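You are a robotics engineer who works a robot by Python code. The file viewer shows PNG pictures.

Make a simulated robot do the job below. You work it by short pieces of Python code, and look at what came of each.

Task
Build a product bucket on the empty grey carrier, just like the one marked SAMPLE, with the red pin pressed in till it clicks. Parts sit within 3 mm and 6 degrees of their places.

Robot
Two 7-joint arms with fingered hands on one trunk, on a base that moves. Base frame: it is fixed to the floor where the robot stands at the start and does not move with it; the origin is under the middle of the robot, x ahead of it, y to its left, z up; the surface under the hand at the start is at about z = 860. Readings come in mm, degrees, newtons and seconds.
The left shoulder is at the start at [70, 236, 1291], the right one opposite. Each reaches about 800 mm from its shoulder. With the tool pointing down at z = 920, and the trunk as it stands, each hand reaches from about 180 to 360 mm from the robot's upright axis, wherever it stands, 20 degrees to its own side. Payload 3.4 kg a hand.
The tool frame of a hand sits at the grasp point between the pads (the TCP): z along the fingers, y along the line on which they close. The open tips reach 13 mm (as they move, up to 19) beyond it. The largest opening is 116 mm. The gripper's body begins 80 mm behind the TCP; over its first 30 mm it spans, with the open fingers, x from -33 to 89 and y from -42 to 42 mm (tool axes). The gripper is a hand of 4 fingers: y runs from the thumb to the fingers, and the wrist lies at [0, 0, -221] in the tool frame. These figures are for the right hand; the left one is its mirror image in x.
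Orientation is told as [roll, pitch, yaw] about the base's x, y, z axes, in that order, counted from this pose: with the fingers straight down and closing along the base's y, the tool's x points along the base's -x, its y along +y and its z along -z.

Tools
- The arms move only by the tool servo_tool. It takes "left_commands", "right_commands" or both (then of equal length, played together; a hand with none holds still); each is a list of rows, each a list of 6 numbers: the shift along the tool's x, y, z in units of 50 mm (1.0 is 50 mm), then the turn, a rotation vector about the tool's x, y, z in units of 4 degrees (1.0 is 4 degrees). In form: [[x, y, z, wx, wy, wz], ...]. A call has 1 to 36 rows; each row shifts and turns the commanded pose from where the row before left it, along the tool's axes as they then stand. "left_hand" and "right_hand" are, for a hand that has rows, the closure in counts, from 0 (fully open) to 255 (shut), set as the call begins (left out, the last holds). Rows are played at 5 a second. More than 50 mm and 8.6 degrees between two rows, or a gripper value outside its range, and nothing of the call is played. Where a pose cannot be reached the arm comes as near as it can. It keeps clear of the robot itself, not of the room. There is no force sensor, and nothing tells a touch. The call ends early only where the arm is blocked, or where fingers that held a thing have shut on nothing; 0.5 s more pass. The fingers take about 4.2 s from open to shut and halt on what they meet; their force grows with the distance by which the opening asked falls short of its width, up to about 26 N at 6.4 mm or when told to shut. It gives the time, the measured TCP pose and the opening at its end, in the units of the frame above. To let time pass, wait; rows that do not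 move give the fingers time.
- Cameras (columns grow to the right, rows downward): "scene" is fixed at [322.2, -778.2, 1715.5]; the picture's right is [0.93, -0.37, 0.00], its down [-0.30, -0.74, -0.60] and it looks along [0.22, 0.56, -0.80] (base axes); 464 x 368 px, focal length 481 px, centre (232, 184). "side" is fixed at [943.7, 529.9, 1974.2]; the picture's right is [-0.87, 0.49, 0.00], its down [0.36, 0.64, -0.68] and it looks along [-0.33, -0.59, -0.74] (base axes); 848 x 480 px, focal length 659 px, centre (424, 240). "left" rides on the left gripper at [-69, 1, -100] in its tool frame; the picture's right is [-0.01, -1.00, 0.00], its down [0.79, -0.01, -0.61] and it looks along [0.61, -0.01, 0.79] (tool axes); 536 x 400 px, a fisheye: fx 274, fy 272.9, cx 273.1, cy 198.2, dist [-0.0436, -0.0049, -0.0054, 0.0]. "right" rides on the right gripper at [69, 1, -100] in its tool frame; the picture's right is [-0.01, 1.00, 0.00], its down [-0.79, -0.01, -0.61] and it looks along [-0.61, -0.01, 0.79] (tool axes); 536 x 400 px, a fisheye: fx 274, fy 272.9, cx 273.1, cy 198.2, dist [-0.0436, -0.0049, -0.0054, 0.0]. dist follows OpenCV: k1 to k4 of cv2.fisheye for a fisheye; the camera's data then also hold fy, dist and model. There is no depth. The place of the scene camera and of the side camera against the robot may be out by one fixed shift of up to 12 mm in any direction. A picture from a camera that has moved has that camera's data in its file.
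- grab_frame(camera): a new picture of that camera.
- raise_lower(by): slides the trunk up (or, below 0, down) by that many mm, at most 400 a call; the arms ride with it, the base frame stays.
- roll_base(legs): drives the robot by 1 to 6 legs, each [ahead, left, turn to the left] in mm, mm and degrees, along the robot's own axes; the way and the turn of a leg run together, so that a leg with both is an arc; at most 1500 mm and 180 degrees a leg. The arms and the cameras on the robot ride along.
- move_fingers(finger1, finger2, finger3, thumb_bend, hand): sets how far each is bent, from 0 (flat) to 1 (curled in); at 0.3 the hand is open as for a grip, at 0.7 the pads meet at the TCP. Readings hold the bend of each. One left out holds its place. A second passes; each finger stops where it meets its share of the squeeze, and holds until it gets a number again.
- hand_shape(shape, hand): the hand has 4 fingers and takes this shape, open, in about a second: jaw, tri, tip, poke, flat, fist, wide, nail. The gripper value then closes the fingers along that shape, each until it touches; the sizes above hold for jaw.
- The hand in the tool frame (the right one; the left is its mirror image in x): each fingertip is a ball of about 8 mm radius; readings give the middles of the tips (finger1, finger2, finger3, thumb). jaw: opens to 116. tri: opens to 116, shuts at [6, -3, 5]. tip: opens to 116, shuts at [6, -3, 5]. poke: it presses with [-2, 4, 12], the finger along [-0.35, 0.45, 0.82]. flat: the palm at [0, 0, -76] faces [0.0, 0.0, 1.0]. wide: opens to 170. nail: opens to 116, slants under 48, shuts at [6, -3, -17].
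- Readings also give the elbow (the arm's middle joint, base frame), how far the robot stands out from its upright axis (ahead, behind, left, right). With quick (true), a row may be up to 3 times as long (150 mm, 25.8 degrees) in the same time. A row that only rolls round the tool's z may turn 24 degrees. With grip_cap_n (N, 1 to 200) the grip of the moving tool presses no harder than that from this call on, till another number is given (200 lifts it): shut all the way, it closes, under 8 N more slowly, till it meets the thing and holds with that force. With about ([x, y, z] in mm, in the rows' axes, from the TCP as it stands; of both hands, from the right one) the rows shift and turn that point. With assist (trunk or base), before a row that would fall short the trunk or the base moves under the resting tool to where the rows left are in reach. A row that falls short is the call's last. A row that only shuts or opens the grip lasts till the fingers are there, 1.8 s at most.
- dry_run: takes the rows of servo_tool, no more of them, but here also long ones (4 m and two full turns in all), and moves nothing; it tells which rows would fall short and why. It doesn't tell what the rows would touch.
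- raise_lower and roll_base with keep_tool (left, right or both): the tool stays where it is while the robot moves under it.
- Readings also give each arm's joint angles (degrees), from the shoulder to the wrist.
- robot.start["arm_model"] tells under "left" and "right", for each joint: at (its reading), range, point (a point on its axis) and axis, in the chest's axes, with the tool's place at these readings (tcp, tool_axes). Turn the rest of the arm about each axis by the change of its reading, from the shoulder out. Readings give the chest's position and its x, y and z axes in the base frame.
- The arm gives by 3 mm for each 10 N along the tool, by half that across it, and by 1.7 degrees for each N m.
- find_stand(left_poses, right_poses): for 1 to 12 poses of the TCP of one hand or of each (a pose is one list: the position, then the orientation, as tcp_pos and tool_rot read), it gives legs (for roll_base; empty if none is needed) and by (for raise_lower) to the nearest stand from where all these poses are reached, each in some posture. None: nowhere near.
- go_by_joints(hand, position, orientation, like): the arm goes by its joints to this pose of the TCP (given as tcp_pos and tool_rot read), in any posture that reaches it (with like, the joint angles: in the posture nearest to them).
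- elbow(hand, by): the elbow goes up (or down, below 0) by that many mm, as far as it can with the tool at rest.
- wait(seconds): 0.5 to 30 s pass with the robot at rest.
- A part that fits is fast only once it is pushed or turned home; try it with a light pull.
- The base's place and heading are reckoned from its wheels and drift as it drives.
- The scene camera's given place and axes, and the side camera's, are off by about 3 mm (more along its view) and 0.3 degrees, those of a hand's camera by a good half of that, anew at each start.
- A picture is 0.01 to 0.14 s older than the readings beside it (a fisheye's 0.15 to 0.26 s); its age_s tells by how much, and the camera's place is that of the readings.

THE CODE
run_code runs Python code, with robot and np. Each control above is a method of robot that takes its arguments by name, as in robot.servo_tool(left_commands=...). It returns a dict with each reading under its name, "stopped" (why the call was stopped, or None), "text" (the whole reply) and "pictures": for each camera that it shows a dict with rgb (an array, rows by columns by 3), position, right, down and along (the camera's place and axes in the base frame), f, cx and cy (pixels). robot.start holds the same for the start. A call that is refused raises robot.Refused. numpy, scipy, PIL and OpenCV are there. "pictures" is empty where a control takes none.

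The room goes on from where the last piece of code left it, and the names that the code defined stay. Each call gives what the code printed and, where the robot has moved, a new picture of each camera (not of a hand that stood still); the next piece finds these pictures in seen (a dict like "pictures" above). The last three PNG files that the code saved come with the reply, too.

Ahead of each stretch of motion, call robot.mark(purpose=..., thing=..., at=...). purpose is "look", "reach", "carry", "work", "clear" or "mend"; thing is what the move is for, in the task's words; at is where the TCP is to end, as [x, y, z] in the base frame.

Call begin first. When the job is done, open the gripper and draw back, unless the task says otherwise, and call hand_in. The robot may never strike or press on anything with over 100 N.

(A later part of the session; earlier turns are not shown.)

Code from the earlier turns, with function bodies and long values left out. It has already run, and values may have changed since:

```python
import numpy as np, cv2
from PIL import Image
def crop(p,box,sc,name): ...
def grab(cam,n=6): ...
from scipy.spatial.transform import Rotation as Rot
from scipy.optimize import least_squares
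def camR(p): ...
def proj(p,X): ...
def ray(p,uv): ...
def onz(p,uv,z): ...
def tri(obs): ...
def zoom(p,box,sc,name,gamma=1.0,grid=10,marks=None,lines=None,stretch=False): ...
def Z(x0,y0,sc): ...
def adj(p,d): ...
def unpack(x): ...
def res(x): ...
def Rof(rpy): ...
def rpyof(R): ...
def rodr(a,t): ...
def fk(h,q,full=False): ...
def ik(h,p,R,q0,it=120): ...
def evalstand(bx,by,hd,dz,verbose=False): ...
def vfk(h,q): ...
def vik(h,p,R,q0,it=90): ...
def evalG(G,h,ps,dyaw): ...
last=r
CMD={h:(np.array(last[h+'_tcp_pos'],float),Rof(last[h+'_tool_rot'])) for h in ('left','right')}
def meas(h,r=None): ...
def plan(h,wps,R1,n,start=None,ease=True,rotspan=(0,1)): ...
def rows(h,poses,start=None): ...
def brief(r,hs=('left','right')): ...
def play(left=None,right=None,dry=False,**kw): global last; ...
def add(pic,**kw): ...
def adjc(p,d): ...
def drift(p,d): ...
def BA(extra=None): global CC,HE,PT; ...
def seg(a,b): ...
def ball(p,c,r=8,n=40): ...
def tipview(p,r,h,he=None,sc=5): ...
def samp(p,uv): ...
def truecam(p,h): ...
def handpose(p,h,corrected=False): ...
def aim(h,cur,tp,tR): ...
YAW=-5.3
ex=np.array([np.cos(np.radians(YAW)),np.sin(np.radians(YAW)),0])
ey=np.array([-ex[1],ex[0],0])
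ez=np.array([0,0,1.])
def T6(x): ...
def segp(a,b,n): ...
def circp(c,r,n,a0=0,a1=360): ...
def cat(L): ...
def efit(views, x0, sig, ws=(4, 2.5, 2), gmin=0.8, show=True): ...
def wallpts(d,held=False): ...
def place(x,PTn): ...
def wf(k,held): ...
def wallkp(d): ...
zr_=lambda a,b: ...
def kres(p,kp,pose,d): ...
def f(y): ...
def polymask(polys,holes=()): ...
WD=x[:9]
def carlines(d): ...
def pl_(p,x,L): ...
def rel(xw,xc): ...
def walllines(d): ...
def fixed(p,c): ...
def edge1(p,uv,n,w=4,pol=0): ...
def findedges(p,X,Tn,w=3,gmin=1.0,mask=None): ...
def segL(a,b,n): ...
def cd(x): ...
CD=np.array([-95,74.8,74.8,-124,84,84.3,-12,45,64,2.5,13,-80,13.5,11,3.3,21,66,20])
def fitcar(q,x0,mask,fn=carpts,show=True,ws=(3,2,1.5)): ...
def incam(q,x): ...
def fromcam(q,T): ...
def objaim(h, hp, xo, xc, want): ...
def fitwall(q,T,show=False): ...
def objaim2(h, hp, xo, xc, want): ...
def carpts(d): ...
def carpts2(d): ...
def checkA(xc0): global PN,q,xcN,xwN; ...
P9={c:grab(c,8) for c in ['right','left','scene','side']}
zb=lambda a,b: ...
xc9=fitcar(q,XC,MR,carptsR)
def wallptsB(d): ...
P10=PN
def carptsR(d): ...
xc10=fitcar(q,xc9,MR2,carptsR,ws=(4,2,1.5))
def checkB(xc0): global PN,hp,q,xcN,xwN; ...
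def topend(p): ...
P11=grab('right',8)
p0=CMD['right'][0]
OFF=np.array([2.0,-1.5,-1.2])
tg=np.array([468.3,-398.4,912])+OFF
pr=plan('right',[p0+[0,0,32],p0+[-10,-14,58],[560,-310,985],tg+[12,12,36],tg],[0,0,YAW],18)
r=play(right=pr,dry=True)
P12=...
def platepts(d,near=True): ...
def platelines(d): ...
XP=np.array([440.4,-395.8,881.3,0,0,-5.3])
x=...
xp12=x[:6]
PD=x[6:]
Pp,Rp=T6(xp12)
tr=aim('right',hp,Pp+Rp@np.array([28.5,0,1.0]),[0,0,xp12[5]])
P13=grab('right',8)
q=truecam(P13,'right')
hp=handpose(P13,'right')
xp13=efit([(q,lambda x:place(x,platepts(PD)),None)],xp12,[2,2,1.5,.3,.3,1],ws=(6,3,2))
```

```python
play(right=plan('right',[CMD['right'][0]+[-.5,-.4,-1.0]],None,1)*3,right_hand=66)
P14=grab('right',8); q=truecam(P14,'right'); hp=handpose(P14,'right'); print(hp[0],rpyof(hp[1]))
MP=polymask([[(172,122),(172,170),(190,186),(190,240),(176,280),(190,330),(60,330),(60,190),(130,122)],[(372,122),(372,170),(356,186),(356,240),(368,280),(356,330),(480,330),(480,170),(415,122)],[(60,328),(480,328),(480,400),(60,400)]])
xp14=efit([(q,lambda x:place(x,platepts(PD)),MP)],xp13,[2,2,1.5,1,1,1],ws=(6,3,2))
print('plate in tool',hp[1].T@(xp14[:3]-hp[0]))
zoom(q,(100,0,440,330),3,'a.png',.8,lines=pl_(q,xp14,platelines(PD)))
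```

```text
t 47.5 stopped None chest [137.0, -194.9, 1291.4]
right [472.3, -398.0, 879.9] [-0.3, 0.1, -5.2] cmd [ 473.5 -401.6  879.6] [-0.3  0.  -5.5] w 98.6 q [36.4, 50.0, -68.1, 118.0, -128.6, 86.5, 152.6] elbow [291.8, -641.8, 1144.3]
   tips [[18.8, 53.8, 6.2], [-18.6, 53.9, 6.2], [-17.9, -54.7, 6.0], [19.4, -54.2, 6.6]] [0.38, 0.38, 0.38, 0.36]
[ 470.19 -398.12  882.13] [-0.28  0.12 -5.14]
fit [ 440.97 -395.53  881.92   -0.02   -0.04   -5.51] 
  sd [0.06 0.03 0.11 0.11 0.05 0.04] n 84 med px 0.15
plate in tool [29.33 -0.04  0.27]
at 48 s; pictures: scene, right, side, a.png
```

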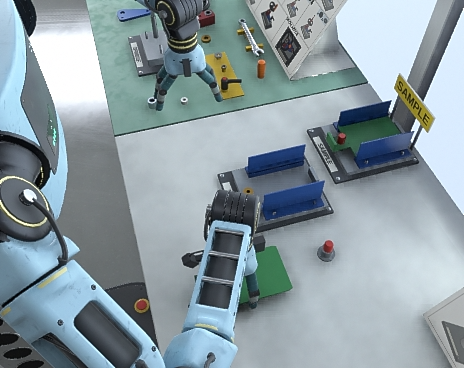

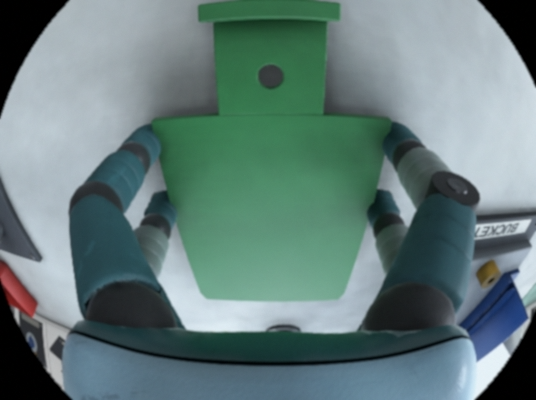

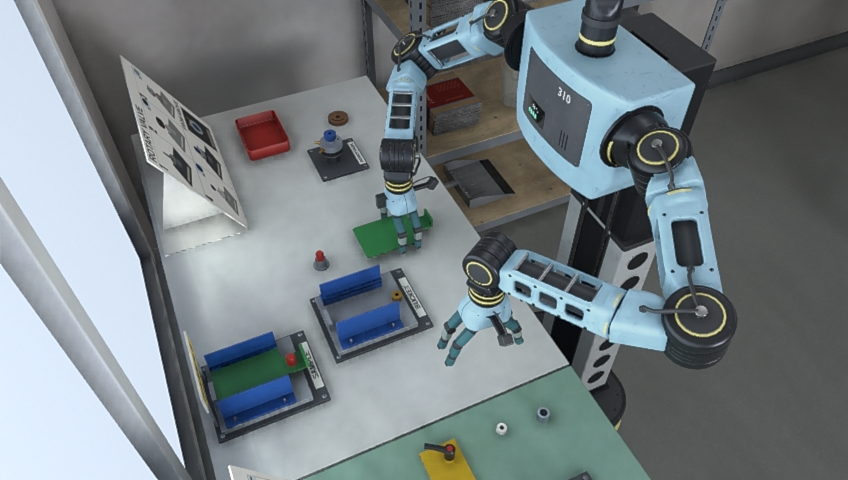

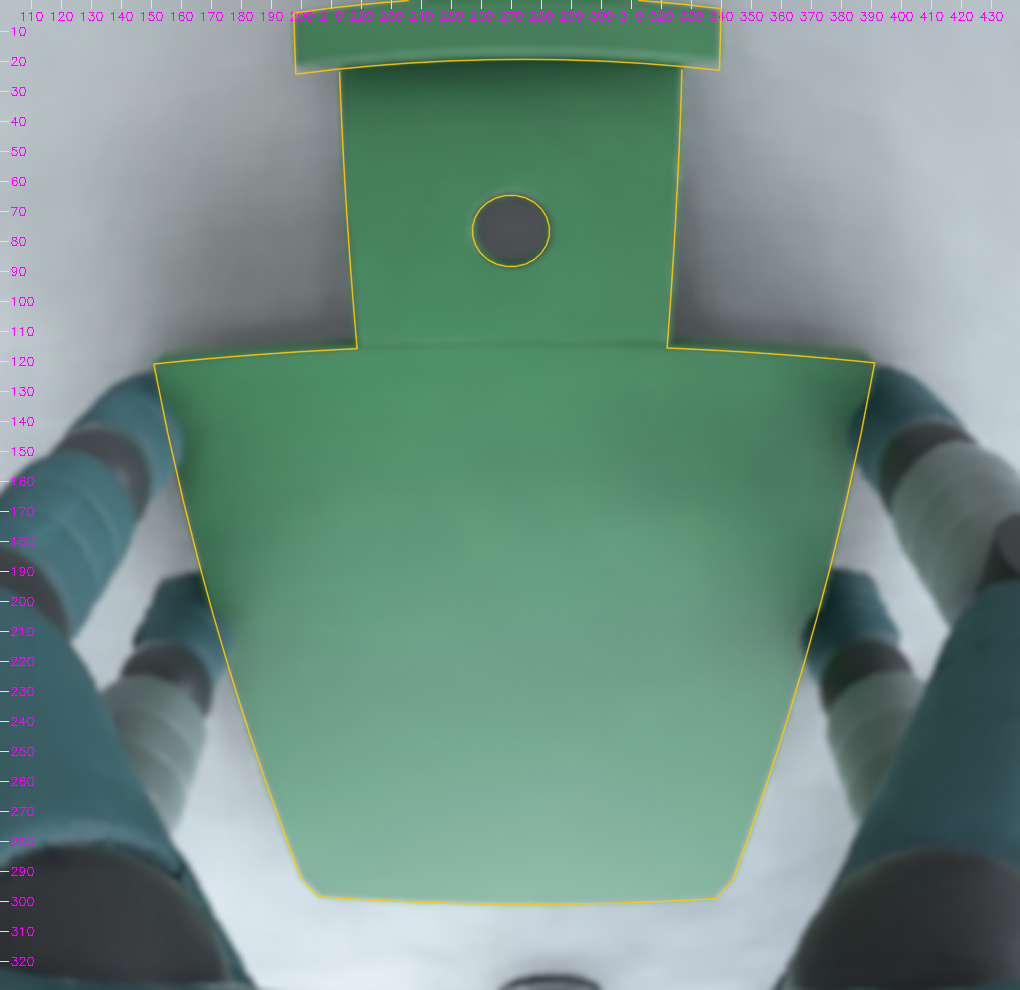

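```python
PW=incam(q,xp14)
for pp,xc in ((P9['right'],xc9),(P10,xc10)):
    qq=truecam(pp,'right'); P_,R=T6(xc); zs=np.arange(-3,30,1.); xs=np.arange(-50,-5,1.)
    prof=[samp(qq,proj(qq,np.c_[xs,-43.5-xs*.6/57.3,0*xs+zz]@R.T+P_))[:,0].mean() for zz in zs]
    print(' '.join('%d:%d'%(a,b) for a,b in zip(zs,prof)))
XC=np.array([651.3,-235.2,881.4,0,0,-5.3])
tr=objaim('right',hp,xp14,XC,[-205,0,21.5,0,0,0]); p0=CMD['right'][0]; print(tr[0],rpyof(tr[1]))
pr=plan('right',[p0+14*ez-1*ex+2*ey,p0+27*ez-11*ex+35*ey,tr[0]-40*ey-3*ex+7*ez,tr[0]],tr[1],13)
r=play(right=pr,dry=True)
```

```text
-3:65 -2:63 -1:59 0:54 1:49 2:45 3:41 4:39 5:38 6:37 7:37 8:37 9:38 10:38 11:38 12:37 13:33 14:28 15:22 16:18 17:18 18:23 19:29 20:33 21:34 22:33 23:30 24:26 25:22 26:19 27:18 28:17 29:17
-3:64 -2:61 -1:56 0:47 1:39 2:32 3:28 4:27 5:27 6:28 7:29 8:29 9:29 10:29 11:29 12:29 13:26 14:21 15:15 16:11 17:14 18:21 19:28 20:31 21:32 22:31 23:28 24:25 25:22 26:20 27:20 28:19 29:18
[ 479.67 -222.22  900.55] [-0.27  0.06 -5.28]
every row is in reach
right fingertips at the last pose, as now bent (base frame): [[464.0, -165.0, 894.0], [502.0, -169.0, 894.0], [492.0, -276.0, 895.0], [454.0, -273.0, 895.0]]
{'right_commands': (np.float64(21.7), np.float64(0.0))}
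at 48 s; pictures: scene, side
```

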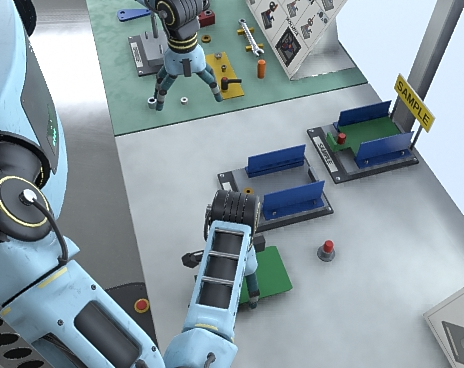

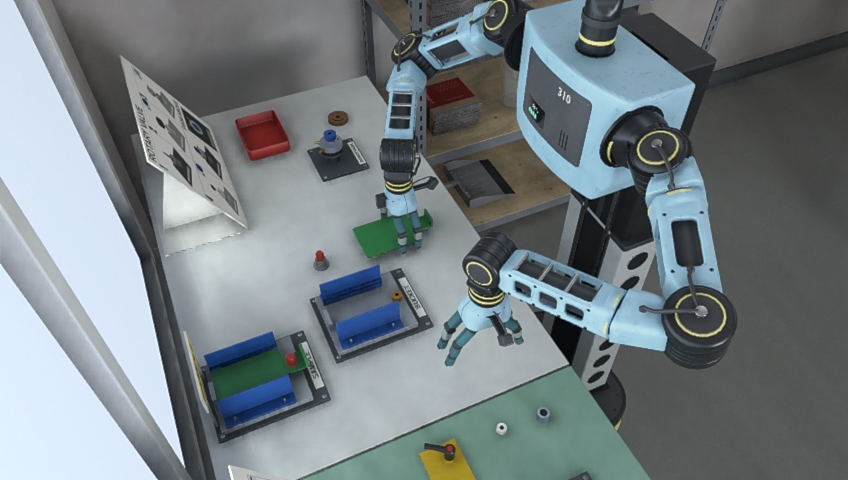

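```python
robot.mark(purpose="carry",thing="green bottom plate to the walls' grooves",at=[480,-222,900])
play(right=pr)
P15={c:grab(c,8) for c in ['right','left','scene','side']}
q=truecam(P15['right'],'right'); hp=handpose(P15['right'],'right'); print(hp[0],rpyof(hp[1]))
xp15=efit([(q,lambda x:place(x,platepts(PD)),MP)],fromcam(q,PW),[2,2,1.5,1,1,1],ws=(4,3,2)); print('slip',xp15-fromcam(q,PW))
zoom(q,(160,225,385,340),5,'a.png',.7,lines=pl_(q,XC,carlines(CD)))
zoom(P15['left'],(190,205,400,330),5,'b.png',.7)
```

```text
t 51.5 stopped None chest [138.1, -194.2, 1290.7]
right [477.5, -221.9, 901.0] [-0.4, 0.2, -5.2] cmd [ 479.7 -222.2  900.5] [-0.3  0.1 -5.3] w 98.7 q [42.9, 16.1, -75.1, 103.7, -134.1, 98.7, 167.9] elbow [363.9, -502.8, 1098.7]
   tips [[18.8, 53.8, 6.2], [-18.6, 53.9, 6.2], [-17.9, -54.7, 6.0], [19.4, -54.2, 6.6]] [0.38, 0.38, 0.38, 0.36]
[ 477.1  -220.68  901.84] [-0.34  0.28 -5.21]
fit [ 447.19 -217.99  901.57   -0.13    0.1    -5.59] 
  sd [0.05 0.03 0.09 0.11 0.05 0.04] n 86 med px 0.23
slip [-0.7   0.06 -0.15 -0.05 -0.02 -0.01]
at 51 s; pictures: scene, right, side, a.png, b.png
```

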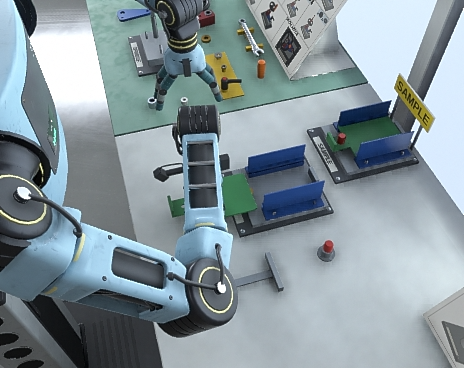

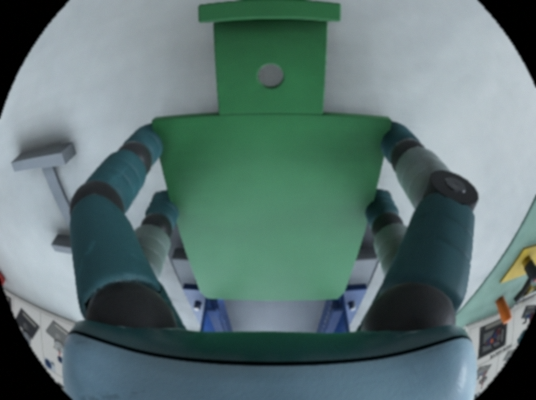

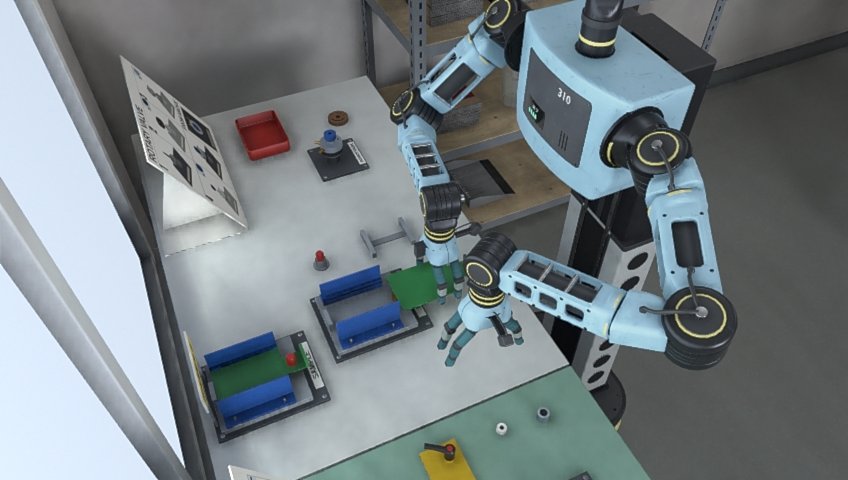

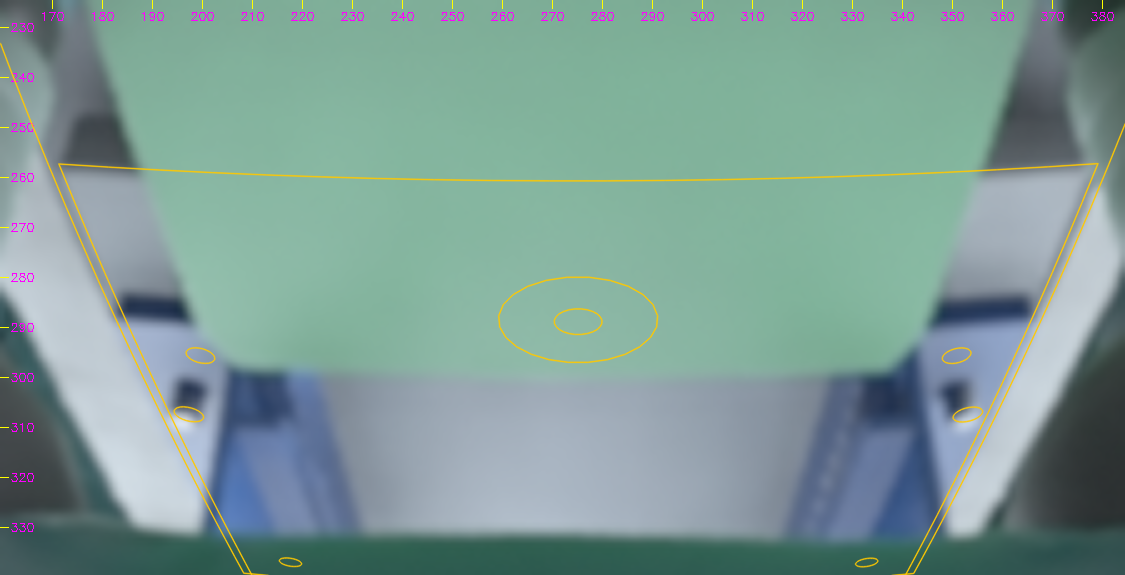

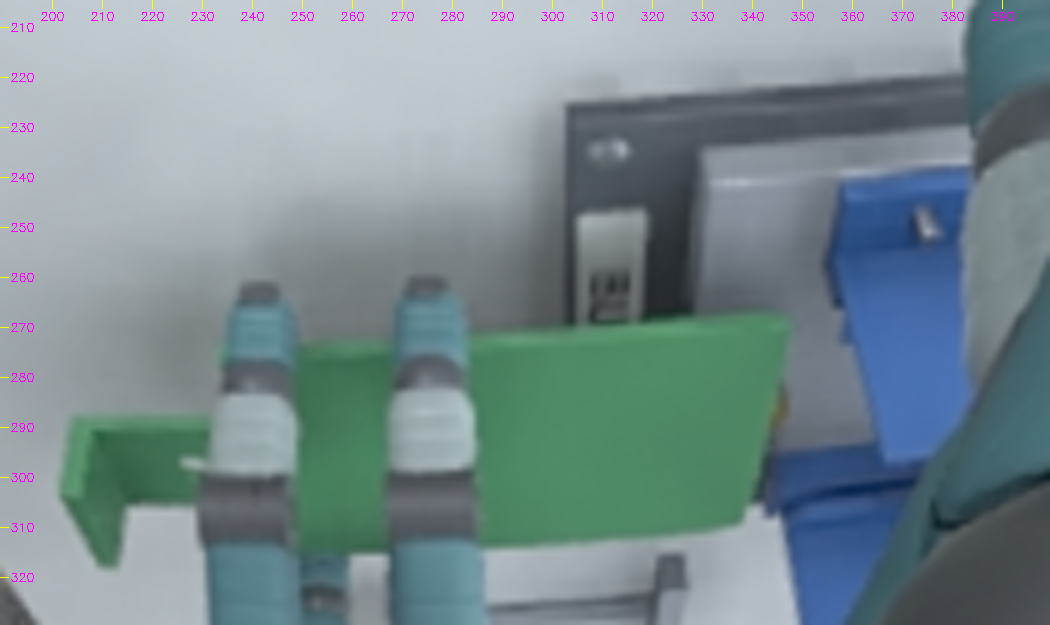

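```python
def walls3(d=None,g0=14,g1=19):
    t,H,wf,tf,yh,r,wr,zr,l=WD; L=[]
    for s in(-1,1):
        y0=63.8-yh
        prof=[[-t,H],[t,H],[t,tf],[wf,tf],[wf,0],[-wr,0],[-wr,g0],[-t,g0],[-t,g1],[-wr,g1],[-wr,zr],[-t,zr],[-t,H]]
        L+=[np.array([[-l,s*(y0+a),b] for a,b in prof])]+[np.linspace([-l,s*(y0+a),b],[l,s*(y0+a),b],15) for a,b in ([0,H],[wf,0])]
    return L
ql=truecam(P15['left'],'left')
a=zoom(ql,(298,215,392,325),6,None,.6);b=zoom(ql,(298,215,392,325),6,None,.6,lines=pl_(ql,XC,carlines(CD)[:2]+walls3())+pl_(ql,xp15,platelines(PD)))
Image.fromarray(np.hstack([a,b])).save('a.png')
zoom(ql,(325,285,380,322),20,'b.png',.5)
a=zoom(q,(165,245,235,335),8,None,.6);b=zoom(q,(315,245,385,335),8,None,.6)
Image.fromarray(np.hstack([a,b])).save('c.png')
```

```text
at 51 s; pictures: a.png, b.png, c.png
```

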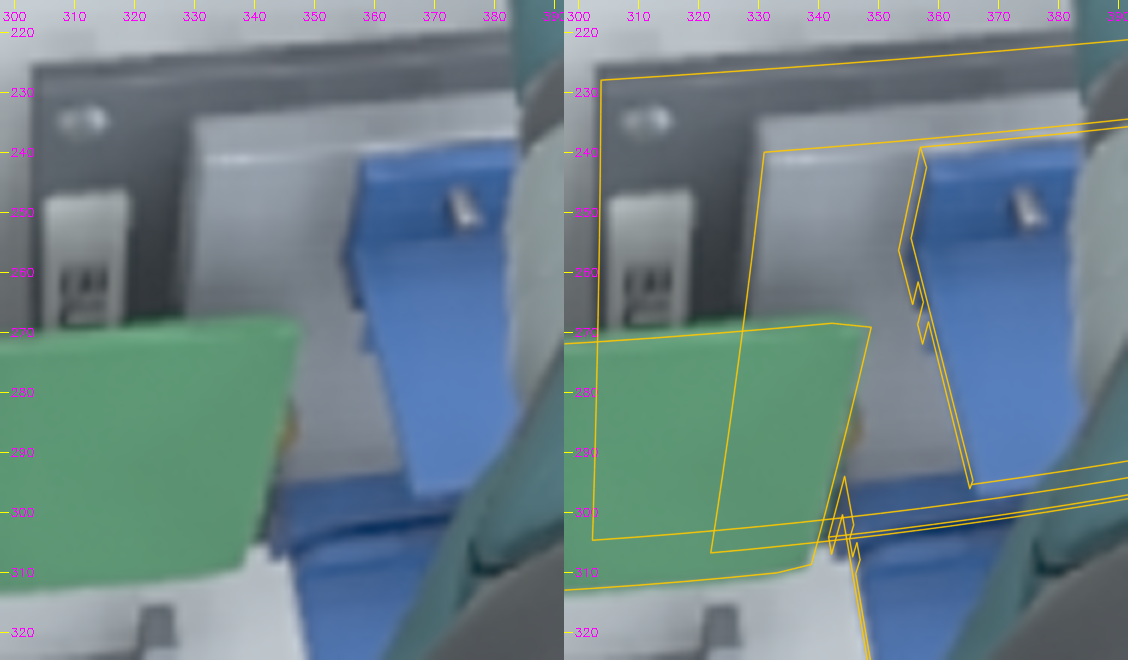

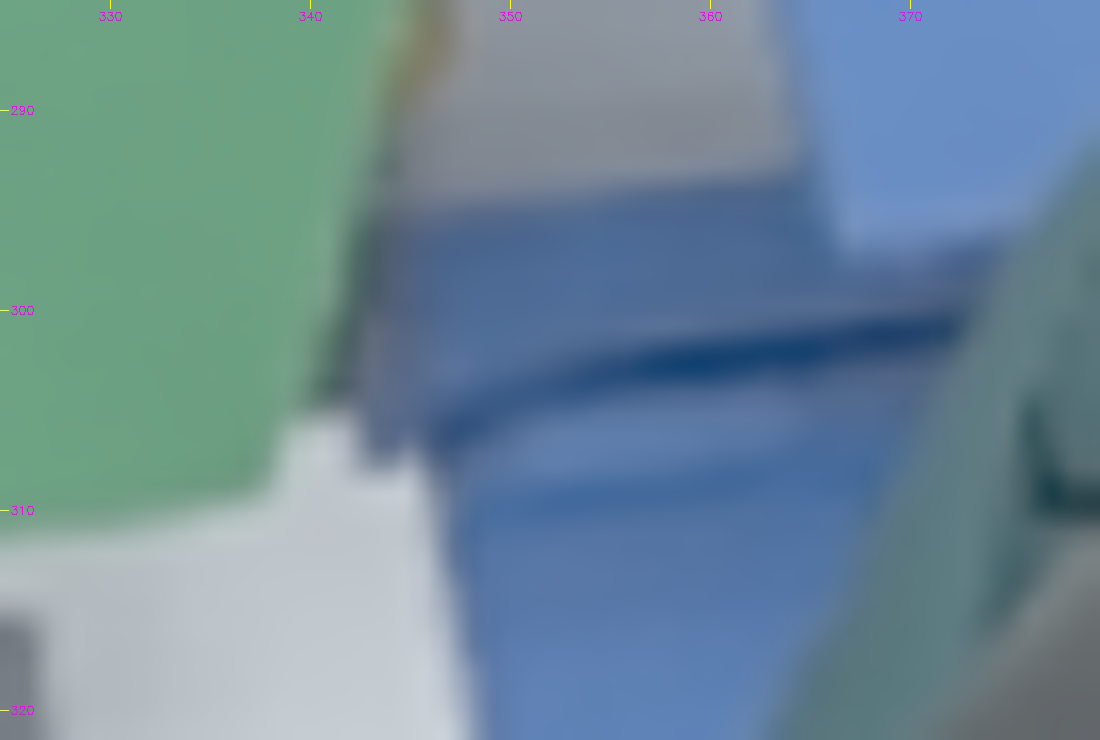

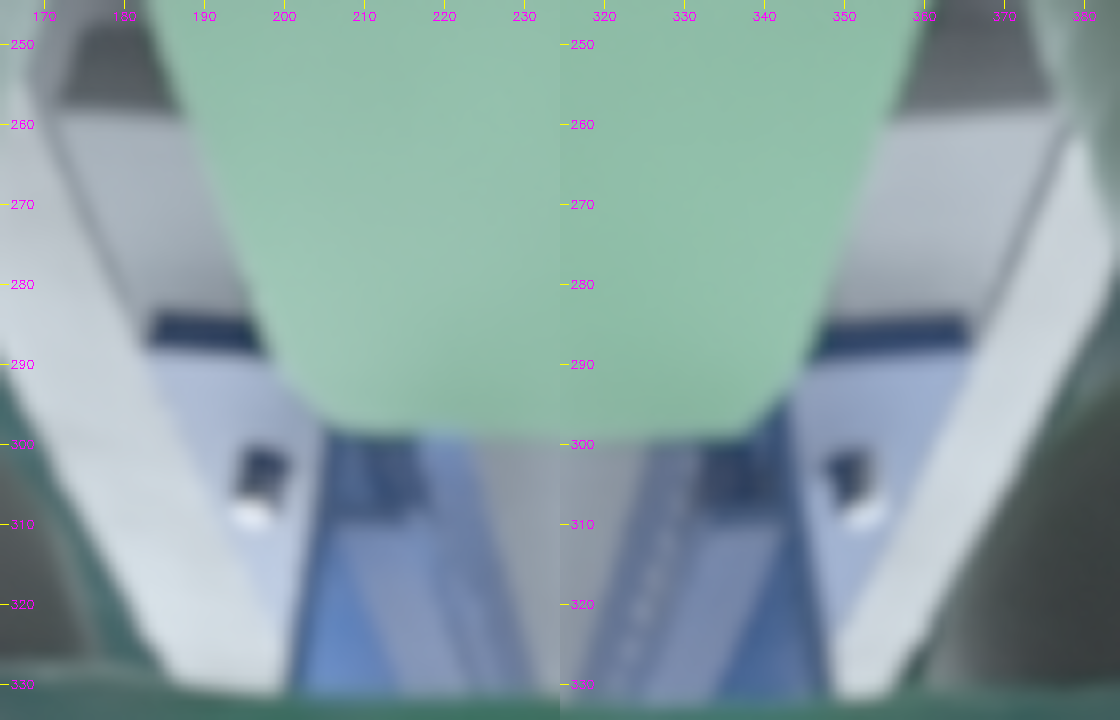

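```python
za=Z(165,245,8); zb=Z(315,245,8)
wfo=63.8-WD[4]+WD[2]
KR=[([-65,-wfo-.4,0],za(152,311)),([-65,-wfo-.4,5],za(146,348)),([-65,wfo,0],zb(406,314)),([-65,wfo,5],zb(412,348)),([-45,-63.8,12.5],za(252,513)),([-45,63.8,12.5],zb(301,513)),([-95,-74.8,0],za(57,108)),([-95,74.8,0],zb(500,104))]
def pnp(qq,K,x0,sig,px=.35):
    X=np.array([k[0] for k in K],float); U=np.array([k[1] for k in K]); sig=np.array(sig,float)
    f=lambda y:np.r_[y,((proj(qq,X@T6(x0+y*sig)[1].T+(x0+y*sig)[:3])-U)/px).ravel()]
    s=least_squares(f,np.zeros(6)); print('pnp',x0+s.x*sig,np.round(s.fun[6:]*px,1)); return x0+s.x*sig
xc15=pnp(q,KR,XC,[2,2,1.5,.2,.2,.2])
def relP(xp,xc):
    Pw,Rw=T6(xp); Pc,Rc=T6(xc)
    print('lead',Rc.T@(Rw@[130,0,0]+Pw-Pc),'shoulder',Rc.T@(Pw-Pc),'hole',Rc.T@(Rw@[PD[3],0,0]+Pw-Pc),'rot',Rot.from_matrix(Rc.T@Rw).as_euler('xyz',degrees=True))
relP(xp15,xc15)
# left camera: carrier from the picture without the plate, then the plate
MLo=polymask([[(380,130),(440,130),(480,200),(480,400),(60,400),(60,345),(345,345),(368,296),(381,265)]])
def carptsL(d):
    xf,xr,hw,bxf,bxr,bhw,bz=d[:7]
    return cat([segL([bxf+3,bhw,-20],[-40,bhw,-20],20),segL([bxf,-bhw+3,bz],[bxf,bhw-3,bz],30),segL([-98,-bhw,bz],[bxf+2,-bhw,bz],8),segL([xf,hw-3,bz],[xf,-hw+3,bz],20),segp([xf+3,-hw,0],[-72,-hw,0],6),circp([d[11],0,d[12]],d[13],16,190,350),circp([d[11],0,0],d[13],12,20,160)])
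ql12=truecam(P12['left'],'left'); xcl=fitcar(ql12,XC,MLo,carptsL)
print(P12['left']['position'],P15['left']['position'])
MLp=MLo.copy(); MLp[264:315,195:350]=1
xcl15=efit([(ql,lambda x:place(x,carptsL(CD)),MLp)],xcl,[1,.5,.5,.03,.03,.05],ws=(2,1.5))
def plateptsL(d):
    l,w,tw,hx,hr,t0,t1,th,tk=d
    return cat([segp([62,w,-tk],[l-12,w,-tk],16),segp([62,-w,0],[l-12,-w,0],16),segp([l,-w+5,0],[l,w-5,0],16),segp([-40,tw,-tk],[-8,tw,-tk],8),segp([-30,-tw,0],[-12,-tw,0],6),segp([24,w,-tk],[34,w,-tk],4)])
def xform(x,xa,xb):
    P_,R=T6(x); Pa,Ra=T6(xa); Pb,Rb=T6(xb); return np.r_[Rb@Ra.T@(P_-Pa)+Pb,Rot.from_matrix(Rb@Ra.T@R).as_euler('xyz',degrees=True)]
x0=xform(xp15,xc15,xcl15)
xx=efit([(ql,lambda x:place(x[:6],plateptsL(np.r_[PD[:8],x[6]])),None)],np.r_[x0,3],[2,.05,2,.1,.5,.05,.7],ws=(2.5,1.5)); relP(xx[:6],xcl15)
P_,R=T6(xcl15); zs=np.arange(-3,30,1.)
for xs in (np.arange(-63,-59,1.),np.arange(-52,-38,1.)):
    prof=[samp(ql,proj(ql,np.c_[xs,-43.2+0*xs,0*xs+zz]@R.T+P_))[:,0].mean() for zz in zs]
    print(' '.join('%d:%d'%(a,b) for a,b in zip(zs,prof)))
a=zoom(ql12,(298,215,392,325),6,None,.6,lines=pl_(ql12,xcl,carlines(CD)+walls3()));b=zoom(ql,(298,215,392,325),6,None,.6,lines=pl_(ql,xcl15,carlines(CD)[:2]+walls3())+pl_(ql,xx[:6],platelines(PD)))
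Image.fromarray(np.hstack([a,b])).save('a.png')
```

```text
pnp [ 653.29 -235.98  881.55   -0.03   -0.33   -5.27] [-0.1 -0.7 -0.6 -0.4 -0.2 -1.   0.2 -0.3  1.   0.2 -0.3  0.3 -0.3  0.7  0.4  1.1]
lead [-76.77  -1.76  20.23] shoulder [-206.76   -1.04   21.21] hole [-222.     -0.95   21.33] rot [-0.11  0.43 -0.32]
fit [ 649.94 -233.61  881.82    0.95    0.14   -5.48] 
  sd [0.09 0.78 0.64 0.18 0.18 0.09] n 90 med px 0.19
[ 534.5   71.6 1085.1] [ 534.1   72.2 1086.4]
fit [ 649.77 -233.88  884.74    0.95    0.15   -5.45] 
  sd [0.13 0.6  0.65 0.03 0.03 0.06] n 34 med px 0.19
fit [ 446.23 -215.62  905.54    0.64    0.68   -5.74    3.88] 
  sd [0.18 0.05 0.24 0.23 0.09 0.06 0.36] n 65 med px 0.15
lead [-74.42  -1.49  19.08] shoulder [-204.41   -0.82   20.29] hole [-219.65   -0.75   20.43] rot [-0.31  0.53 -0.3 ]
-3:52 -2:51 -1:45 0:38 1:32 2:26 3:24 4:22 5:23 6:23 7:23 8:23 9:24 10:25 11:27 12:28 13:29 14:28 15:23 16:19 17:15 18:13 19:14 20:20 21:25 22:29 23:30 24:28 25:26 26:25 27:25 28:27 29:28
-3:65 -2:63 -1:57 0:45 1:33 2:26 3:23 4:22 5:22 6:23 7:23 8:23 9:23 10:24 11:25 12:25 13:20 14:11 15:5 16:5 17:11 18:20 19:27 20:32 21:32 22:31 23:28 24:23 25:19 26:19 27:21 28:24 29:26
at 51 s; pictures: a.png
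```

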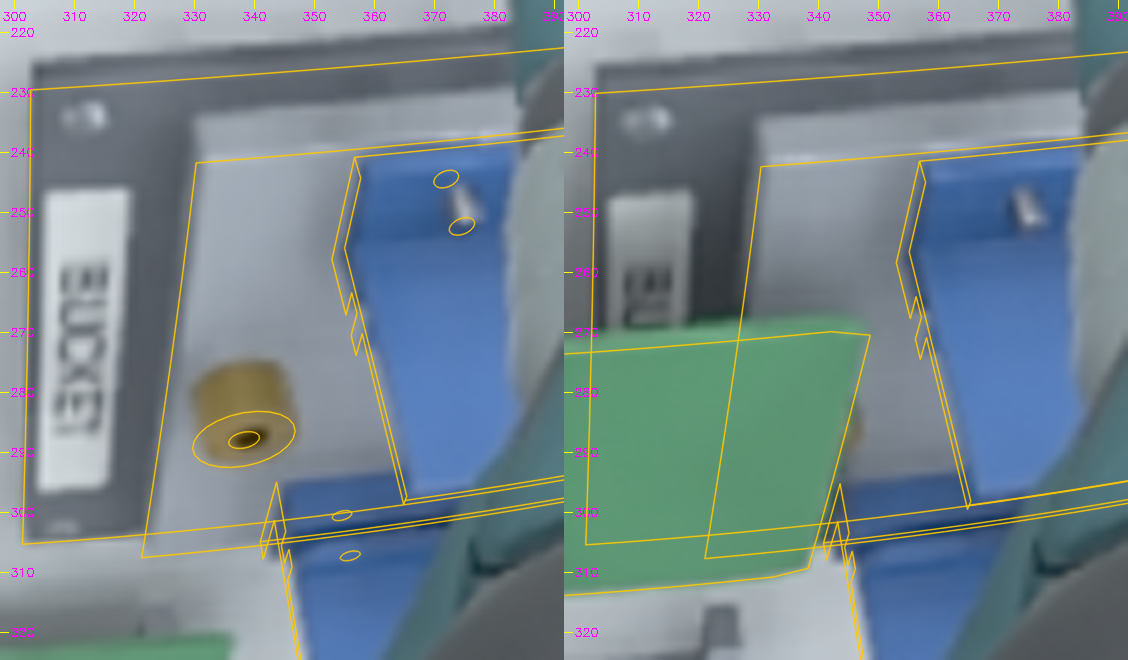

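```python
PW=incam(q,xp15)
xc15[4]=-.2
robot.mark(purpose="work",thing="slide the green bottom plate into the grooves",at=[556,-228,898])
Pw,Rw=T6(xp15); Pc,Rc=T6(xc15); lead=Rc.T@(Rw@[130,0,0]+Pw-Pc); print(lead)
tr=objaim('right',hp,xp15,xc15,[lead[0]+7.5-130,0.3,lead[2]-2.1,0,0,0]); print(tr[0]-CMD['right'][0],rpyof(tr[1]))
play(right=plan('right',[tr[0]],tr[1],3))
def gray(p): return p['avg'].mean(2).astype(np.float32)
def track(pa,pb,uv,guess=None,r=5,s=6):
    a=gray(pa); b=gray(pb); guess=uv if guess is None else guess
    T=cv2.getRectSubPix(a,(2*r+1,2*r+1),(float(uv[0]),float(uv[1]))); W=cv2.getRectSubPix(b,(2*(r+s)+1,2*(r+s)+1),(float(guess[0]),float(guess[1])))
    M=cv2.matchTemplate(cv2.resize(W,None,fx=8,fy=8,interpolation=cv2.INTER_CUBIC),cv2.resize(T,None,fx=8,fy=8,interpolation=cv2.INTER_CUBIC),cv2.TM_CCOEFF_NORMED)
    j,i=np.unravel_index(M.argmax(),M.shape); return np.array(guess)+[i/8-s,j/8-s],M.max()
def carptsL(d):
    xf,xr,hw,bxf,bxr,bhw,bz=d[:7]
    return cat([segL([bxf+3,bhw,-20],[-40,bhw,-20],20),segL([bxf,-bhw+3,bz],[bxf,bhw-3,bz],30),segL([xf,hw-3,bz],[xf,-hw+3,bz],20)])
def checkP():
    global q,hp,xpN,xcN,PN,ql,PL
    PN=grab('right',8); PL=grab('left',8); q=truecam(PN,'right'); hp=handpose(PN,'right'); print(hp[0],rpyof(hp[1]))
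    xpN=fromcam(q,PW)
    print('tab/hole moved px',track(P15['right'],PN,(270,75),r=16)[0]-[270,75],track(P15['right'],PN,(205,18),r=10)[0]-[205,18],track(P15['right'],PN,(332,18),r=10)[0]-[332,18])
    q15=truecam(P15['right'],'right'); K=[]
    for X,uv in KR:
        Xw=T6(xc15)[1]@X+xc15[:3]; g=uv+proj(q,Xw)[0]-proj(q15,Xw)[0]; u,sc=track(P15['right'],PN,uv,g,4,4)
        if sc>.93: K.append((X,u))
    if len(K)>3: xcN=pnp(q,K,XC,[2,2,1.5,.2,.2,.2]); relP(xpN,xcN)
    ql=truecam(PL,'left')
    zoom(ql,(300,235,392,322),10,'a.png',.6); zoom(q,(140,195,405,335),4,'b.png',.7)
checkP()
d,sc=track(P15['left'],PL,(315,235),r=16); print(d-[315,235],sc)
for uv in [(305,312.5),(325,311.5),(305,269.5),(335,268)]:
    e0=edge1(P15['left'],np.array(uv,float),np.array([0,1.]),3)[0]; e1=edge1(PL,np.array(uv,float)-[0,2],np.array([0,1.]),3.5)[0]; print(e0,e1)
xcl16=efit([(ql,lambda x:place(x,carptsL(CD)),MLp)],xcl15,[1,.5,.5,.03,.03,.05],ws=(2,1.5))
xx=efit([(ql,lambda x:place(x[:6],plateptsL(np.r_[PD[:8],x[6]])),None)],np.r_[xform(xpN,xcN,xcl16),3.88],[2,.05,2,.1,.5,.05,.01],ws=(2.5,1.5)); relP(xx[:6],xcl16)
```

```text
[-76.81  -1.76  20.05]
[ 7.61  0.81 -2.6 ] [-0.16 -0.24 -4.96]
t 52.5 stopped None chest [138.2, -194.3, 1290.7]
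right [486.3, -219.9, 897.1] [-0.1, -0.3, -5.1] cmd [ 487.3 -221.4  897.9] [-0.2 -0.2 -5. ] w 98.7 q [43.3, 15.7, -74.9, 102.1, -134.4, 97.7, 166.9] elbow [367.8, -502.6, 1097.1]
   tips [[18.8, 53.8, 6.2], [-18.6, 53.9, 6.2], [-17.9, -54.7, 6.0], [19.4, -54.2, 6.6]] [0.38, 0.38, 0.38, 0.36]
[ 484.65 -220.21  899.56] [-0.06 -0.25 -5.23]
tab/hole moved px [ 0.   -0.12] [0. 0.] [0. 0.]
pnp [ 654.58 -235.77  881.31    0.14   -0.33   -4.9 ] [-0.  -0.1 -0.8  0.2 -1.4 -1.  -0.9 -0.3  1.   0.1 -1.   0.2  2.8  0.5]
lead [-70.57  -0.43  19.07] shoulder [-200.56    1.19   18.84] hole [-215.8     1.38   18.81] rot [-0.   -0.1  -0.71]
[0. 0.] 0.9981685
[305.   313.17] [305.  311.5]
[325.   311.54] [325.   309.76]
[305.   269.88] [305.   268.45]
[335.   267.55] [335.   266.32]
fit [ 649.81 -233.66  885.01    0.95    0.15   -5.43] 
  sd [0.13 0.41 0.43 0.03 0.03 0.05] n 36 med px 0.19
fit [ 453.48 -213.8   903.86    0.95    0.49   -6.1     3.88] 
  sd [0.2  0.05 0.13 0.07 0.11 0.08 0.01] n 65 med px 0.21
lead [-67.39  -0.05  17.58] shoulder [-197.38    1.48   18.31] hole [-212.62    1.66   18.4 ] rot [-0.    0.32 -0.68]
at 52 s; pictures: scene, right, side, a.png, b.png
```

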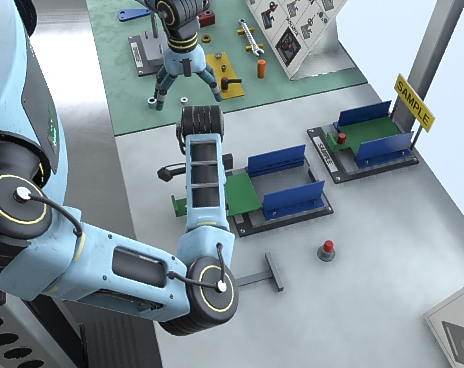

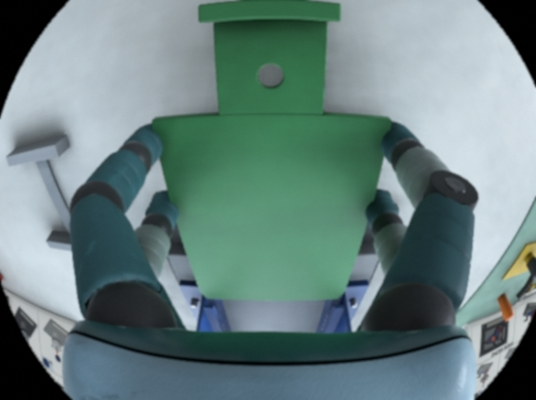

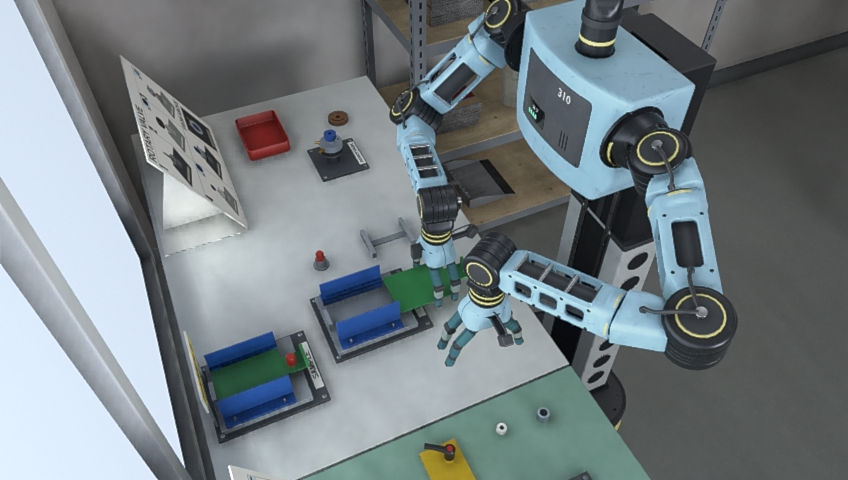

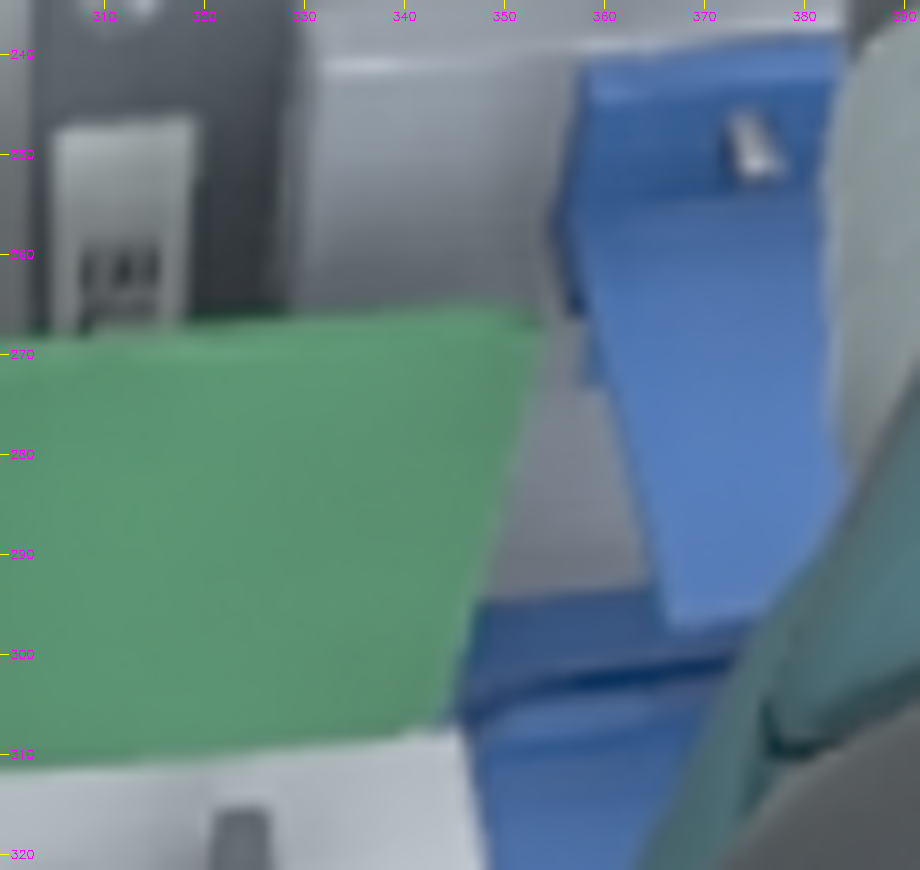

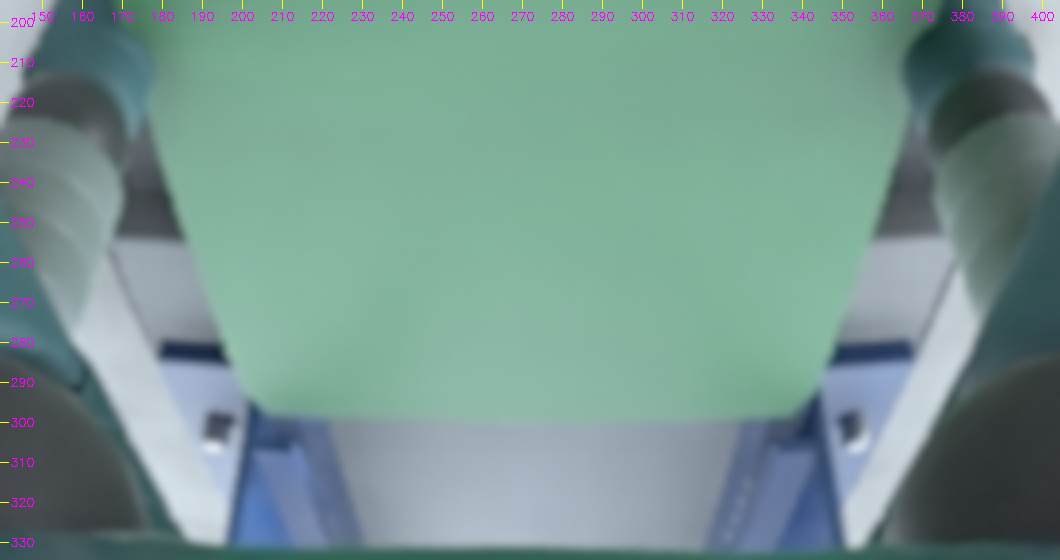

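```python
KR=KR[:6]
p0,R0c=CMD['right']; Rn=Rot.from_euler('z',.25,degrees=True).as_matrix()@R0c
play(right=plan('right',[p0+3*ex+.7*ey,p0+18*ex+.7*ey],Rn,6,rotspan=(0,.3)))
checkP()
```

```text
t 53.9 stopped None chest [129.6, -193.3, 1291.2]
right [491.1, -219.7, 898.2] [-0.2, 0.3, -4.6] cmd [ 505.3 -222.4  897.9] [-0.2 -0.2 -4.7] w 98.7 q [44.2, 14.7, -74.5, 98.9, -133.2, 97.0, 164.5] elbow [370.6, -496.1, 1102.4]
   tips [[18.8, 53.8, 6.2], [-18.6, 53.9, 6.2], [-17.9, -54.7, 6.0], [20.0, -53.2, 6.1]] [0.38, 0.38, 0.38, 0.36]
[ 489.52 -217.98  899.17] [-0.12  0.17 -4.48]
tab/hole moved px [ 0.38 -4.62] [ 1.12 -6.  ] [ 0.62 -5.38]
pnp [ 652.97 -234.43  881.73   -0.05    0.05   -5.3 ] [-0.  -0.6 -0.9 -0.2 -0.2 -0.5  0.3  0.1  1.2  0.7 -0.3  0.6]
lead [-64.32   1.8   17.08] shoulder [-194.32    0.81   16.95] hole [-209.56    0.69   16.93] rot [ 0.13 -0.06  0.44]
at 54 s; pictures: scene, right, left, side, a.png, b.png
```

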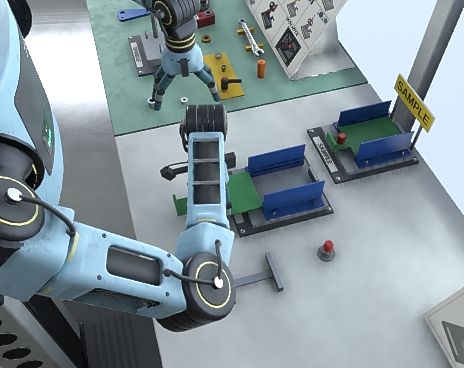

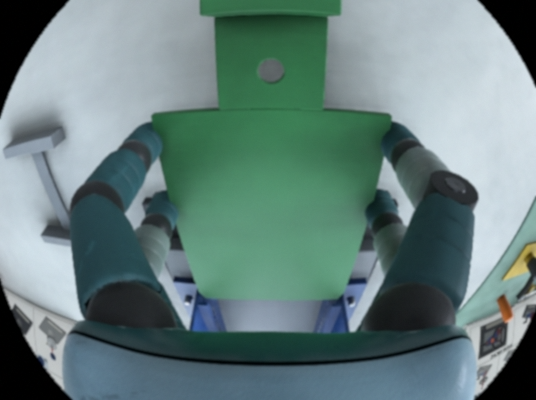

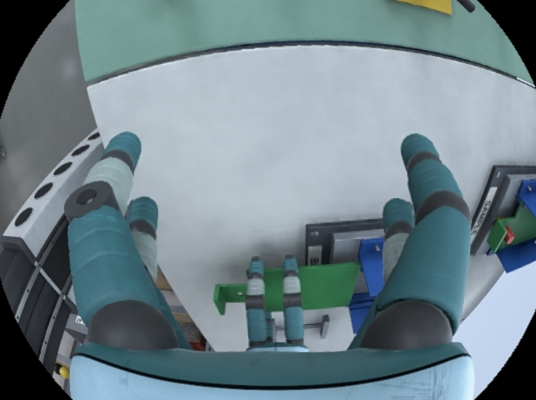

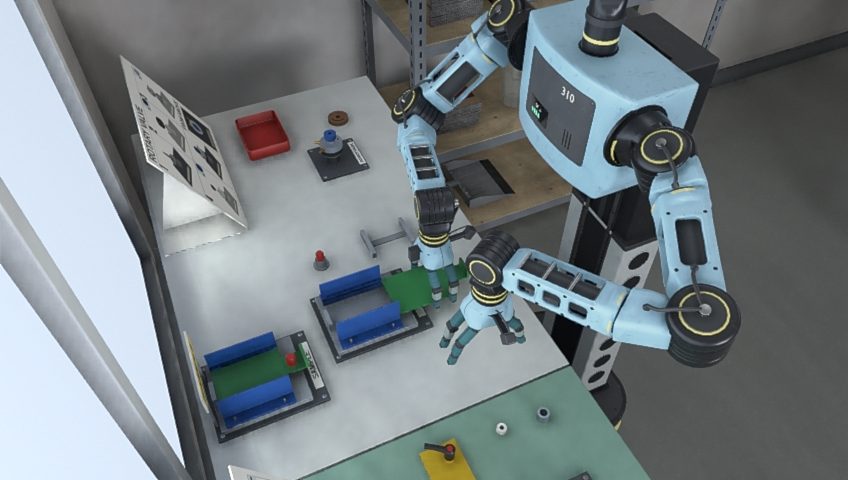

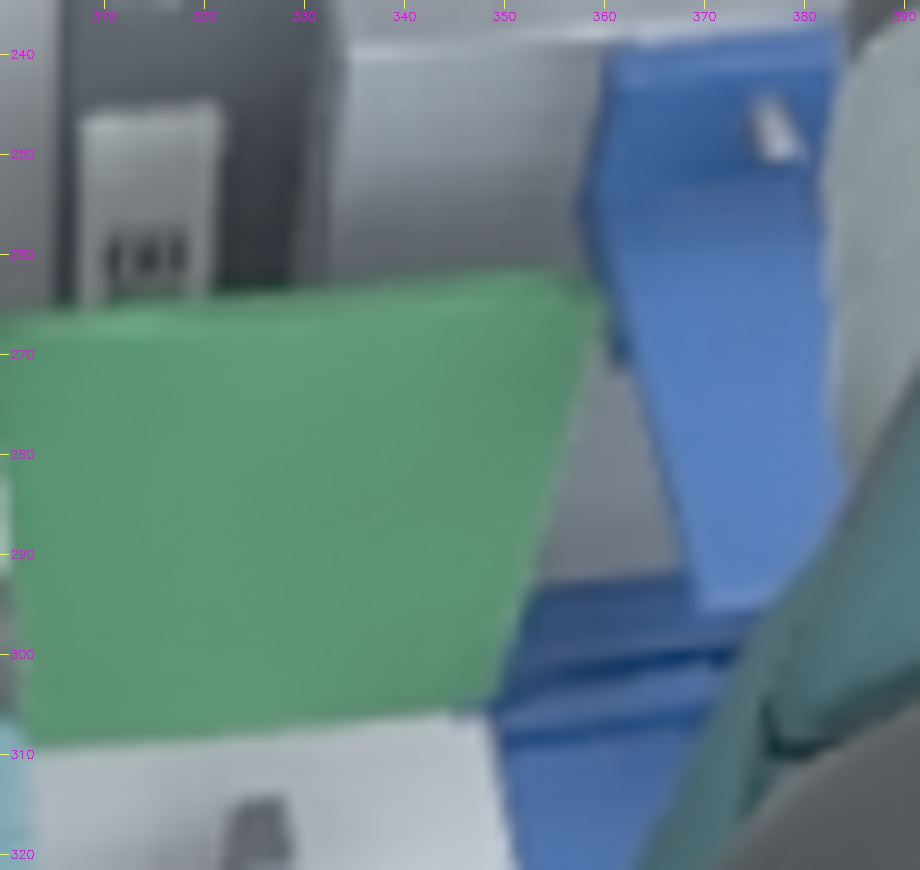

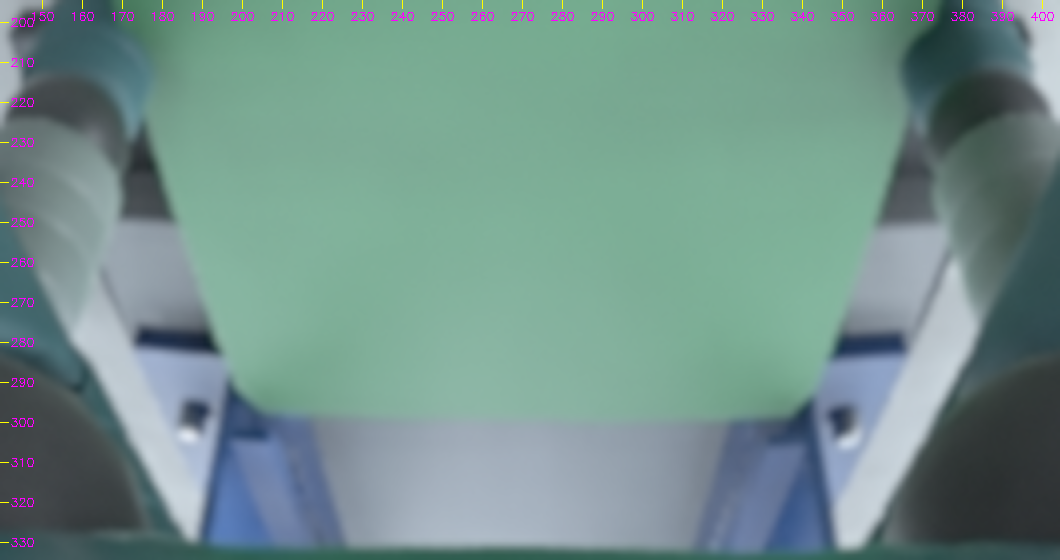

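```python
P17={'right':PN,'left':PL,'scene':grab('scene',8),'side':grab('side',8)}
xp17=efit([(q,lambda x:place(x,platepts(PD)),MP)],xpN-np.r_[1.8*ex,0,0,0],[2,2,1.5,1,1,1],ws=(4,3,2)); relP(xp17,xcN); xc17=xcN
q15=truecam(P15['right'],'right')
def two(qq,xc,xp,b1,b2,sc=13):
    out=[]
    for b in (b1,b2):
        out.append(zoom(qq,b,sc,None,.55,stretch=True,lines=None if xc is None else pl_(qq,xc,walls3())+pl_(qq,xp,platelines(PD))))
    return np.hstack(out)
Image.fromarray(np.vstack([two(q15,None,None,(192,285,232,322),(316,285,356,322)),two(q15,xc15,xp15,(192,285,232,322),(316,285,356,322))])).save('a.png')
Image.fromarray(np.vstack([two(q,None,None,(184,282,224,319),(314,282,354,319)),two(q,xc17,xp17,(184,282,224,319),(314,282,354,319))])).save('b.png')
a=zoom(ql12,(338,255,374,315),15,None,.5,stretch=True); b=zoom(ql,(341,253,377,313),15,None,.5,stretch=True)
Image.fromarray(np.hstack([a,b])).save('c.png')
```

```text
fit [ 457.76 -215.46  898.61    0.07   -0.5    -5.21] 
  sd [0.06 0.03 0.1  0.12 0.05 0.04] n 83 med px 0.25
lead [-66.14   1.05  17.96] shoulder [-196.14    0.85   16.73] hole [-211.37    0.83   16.58] rot [ 0.12 -0.54  0.08]
at 54 s; pictures: a.png, b.png, c.png
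```

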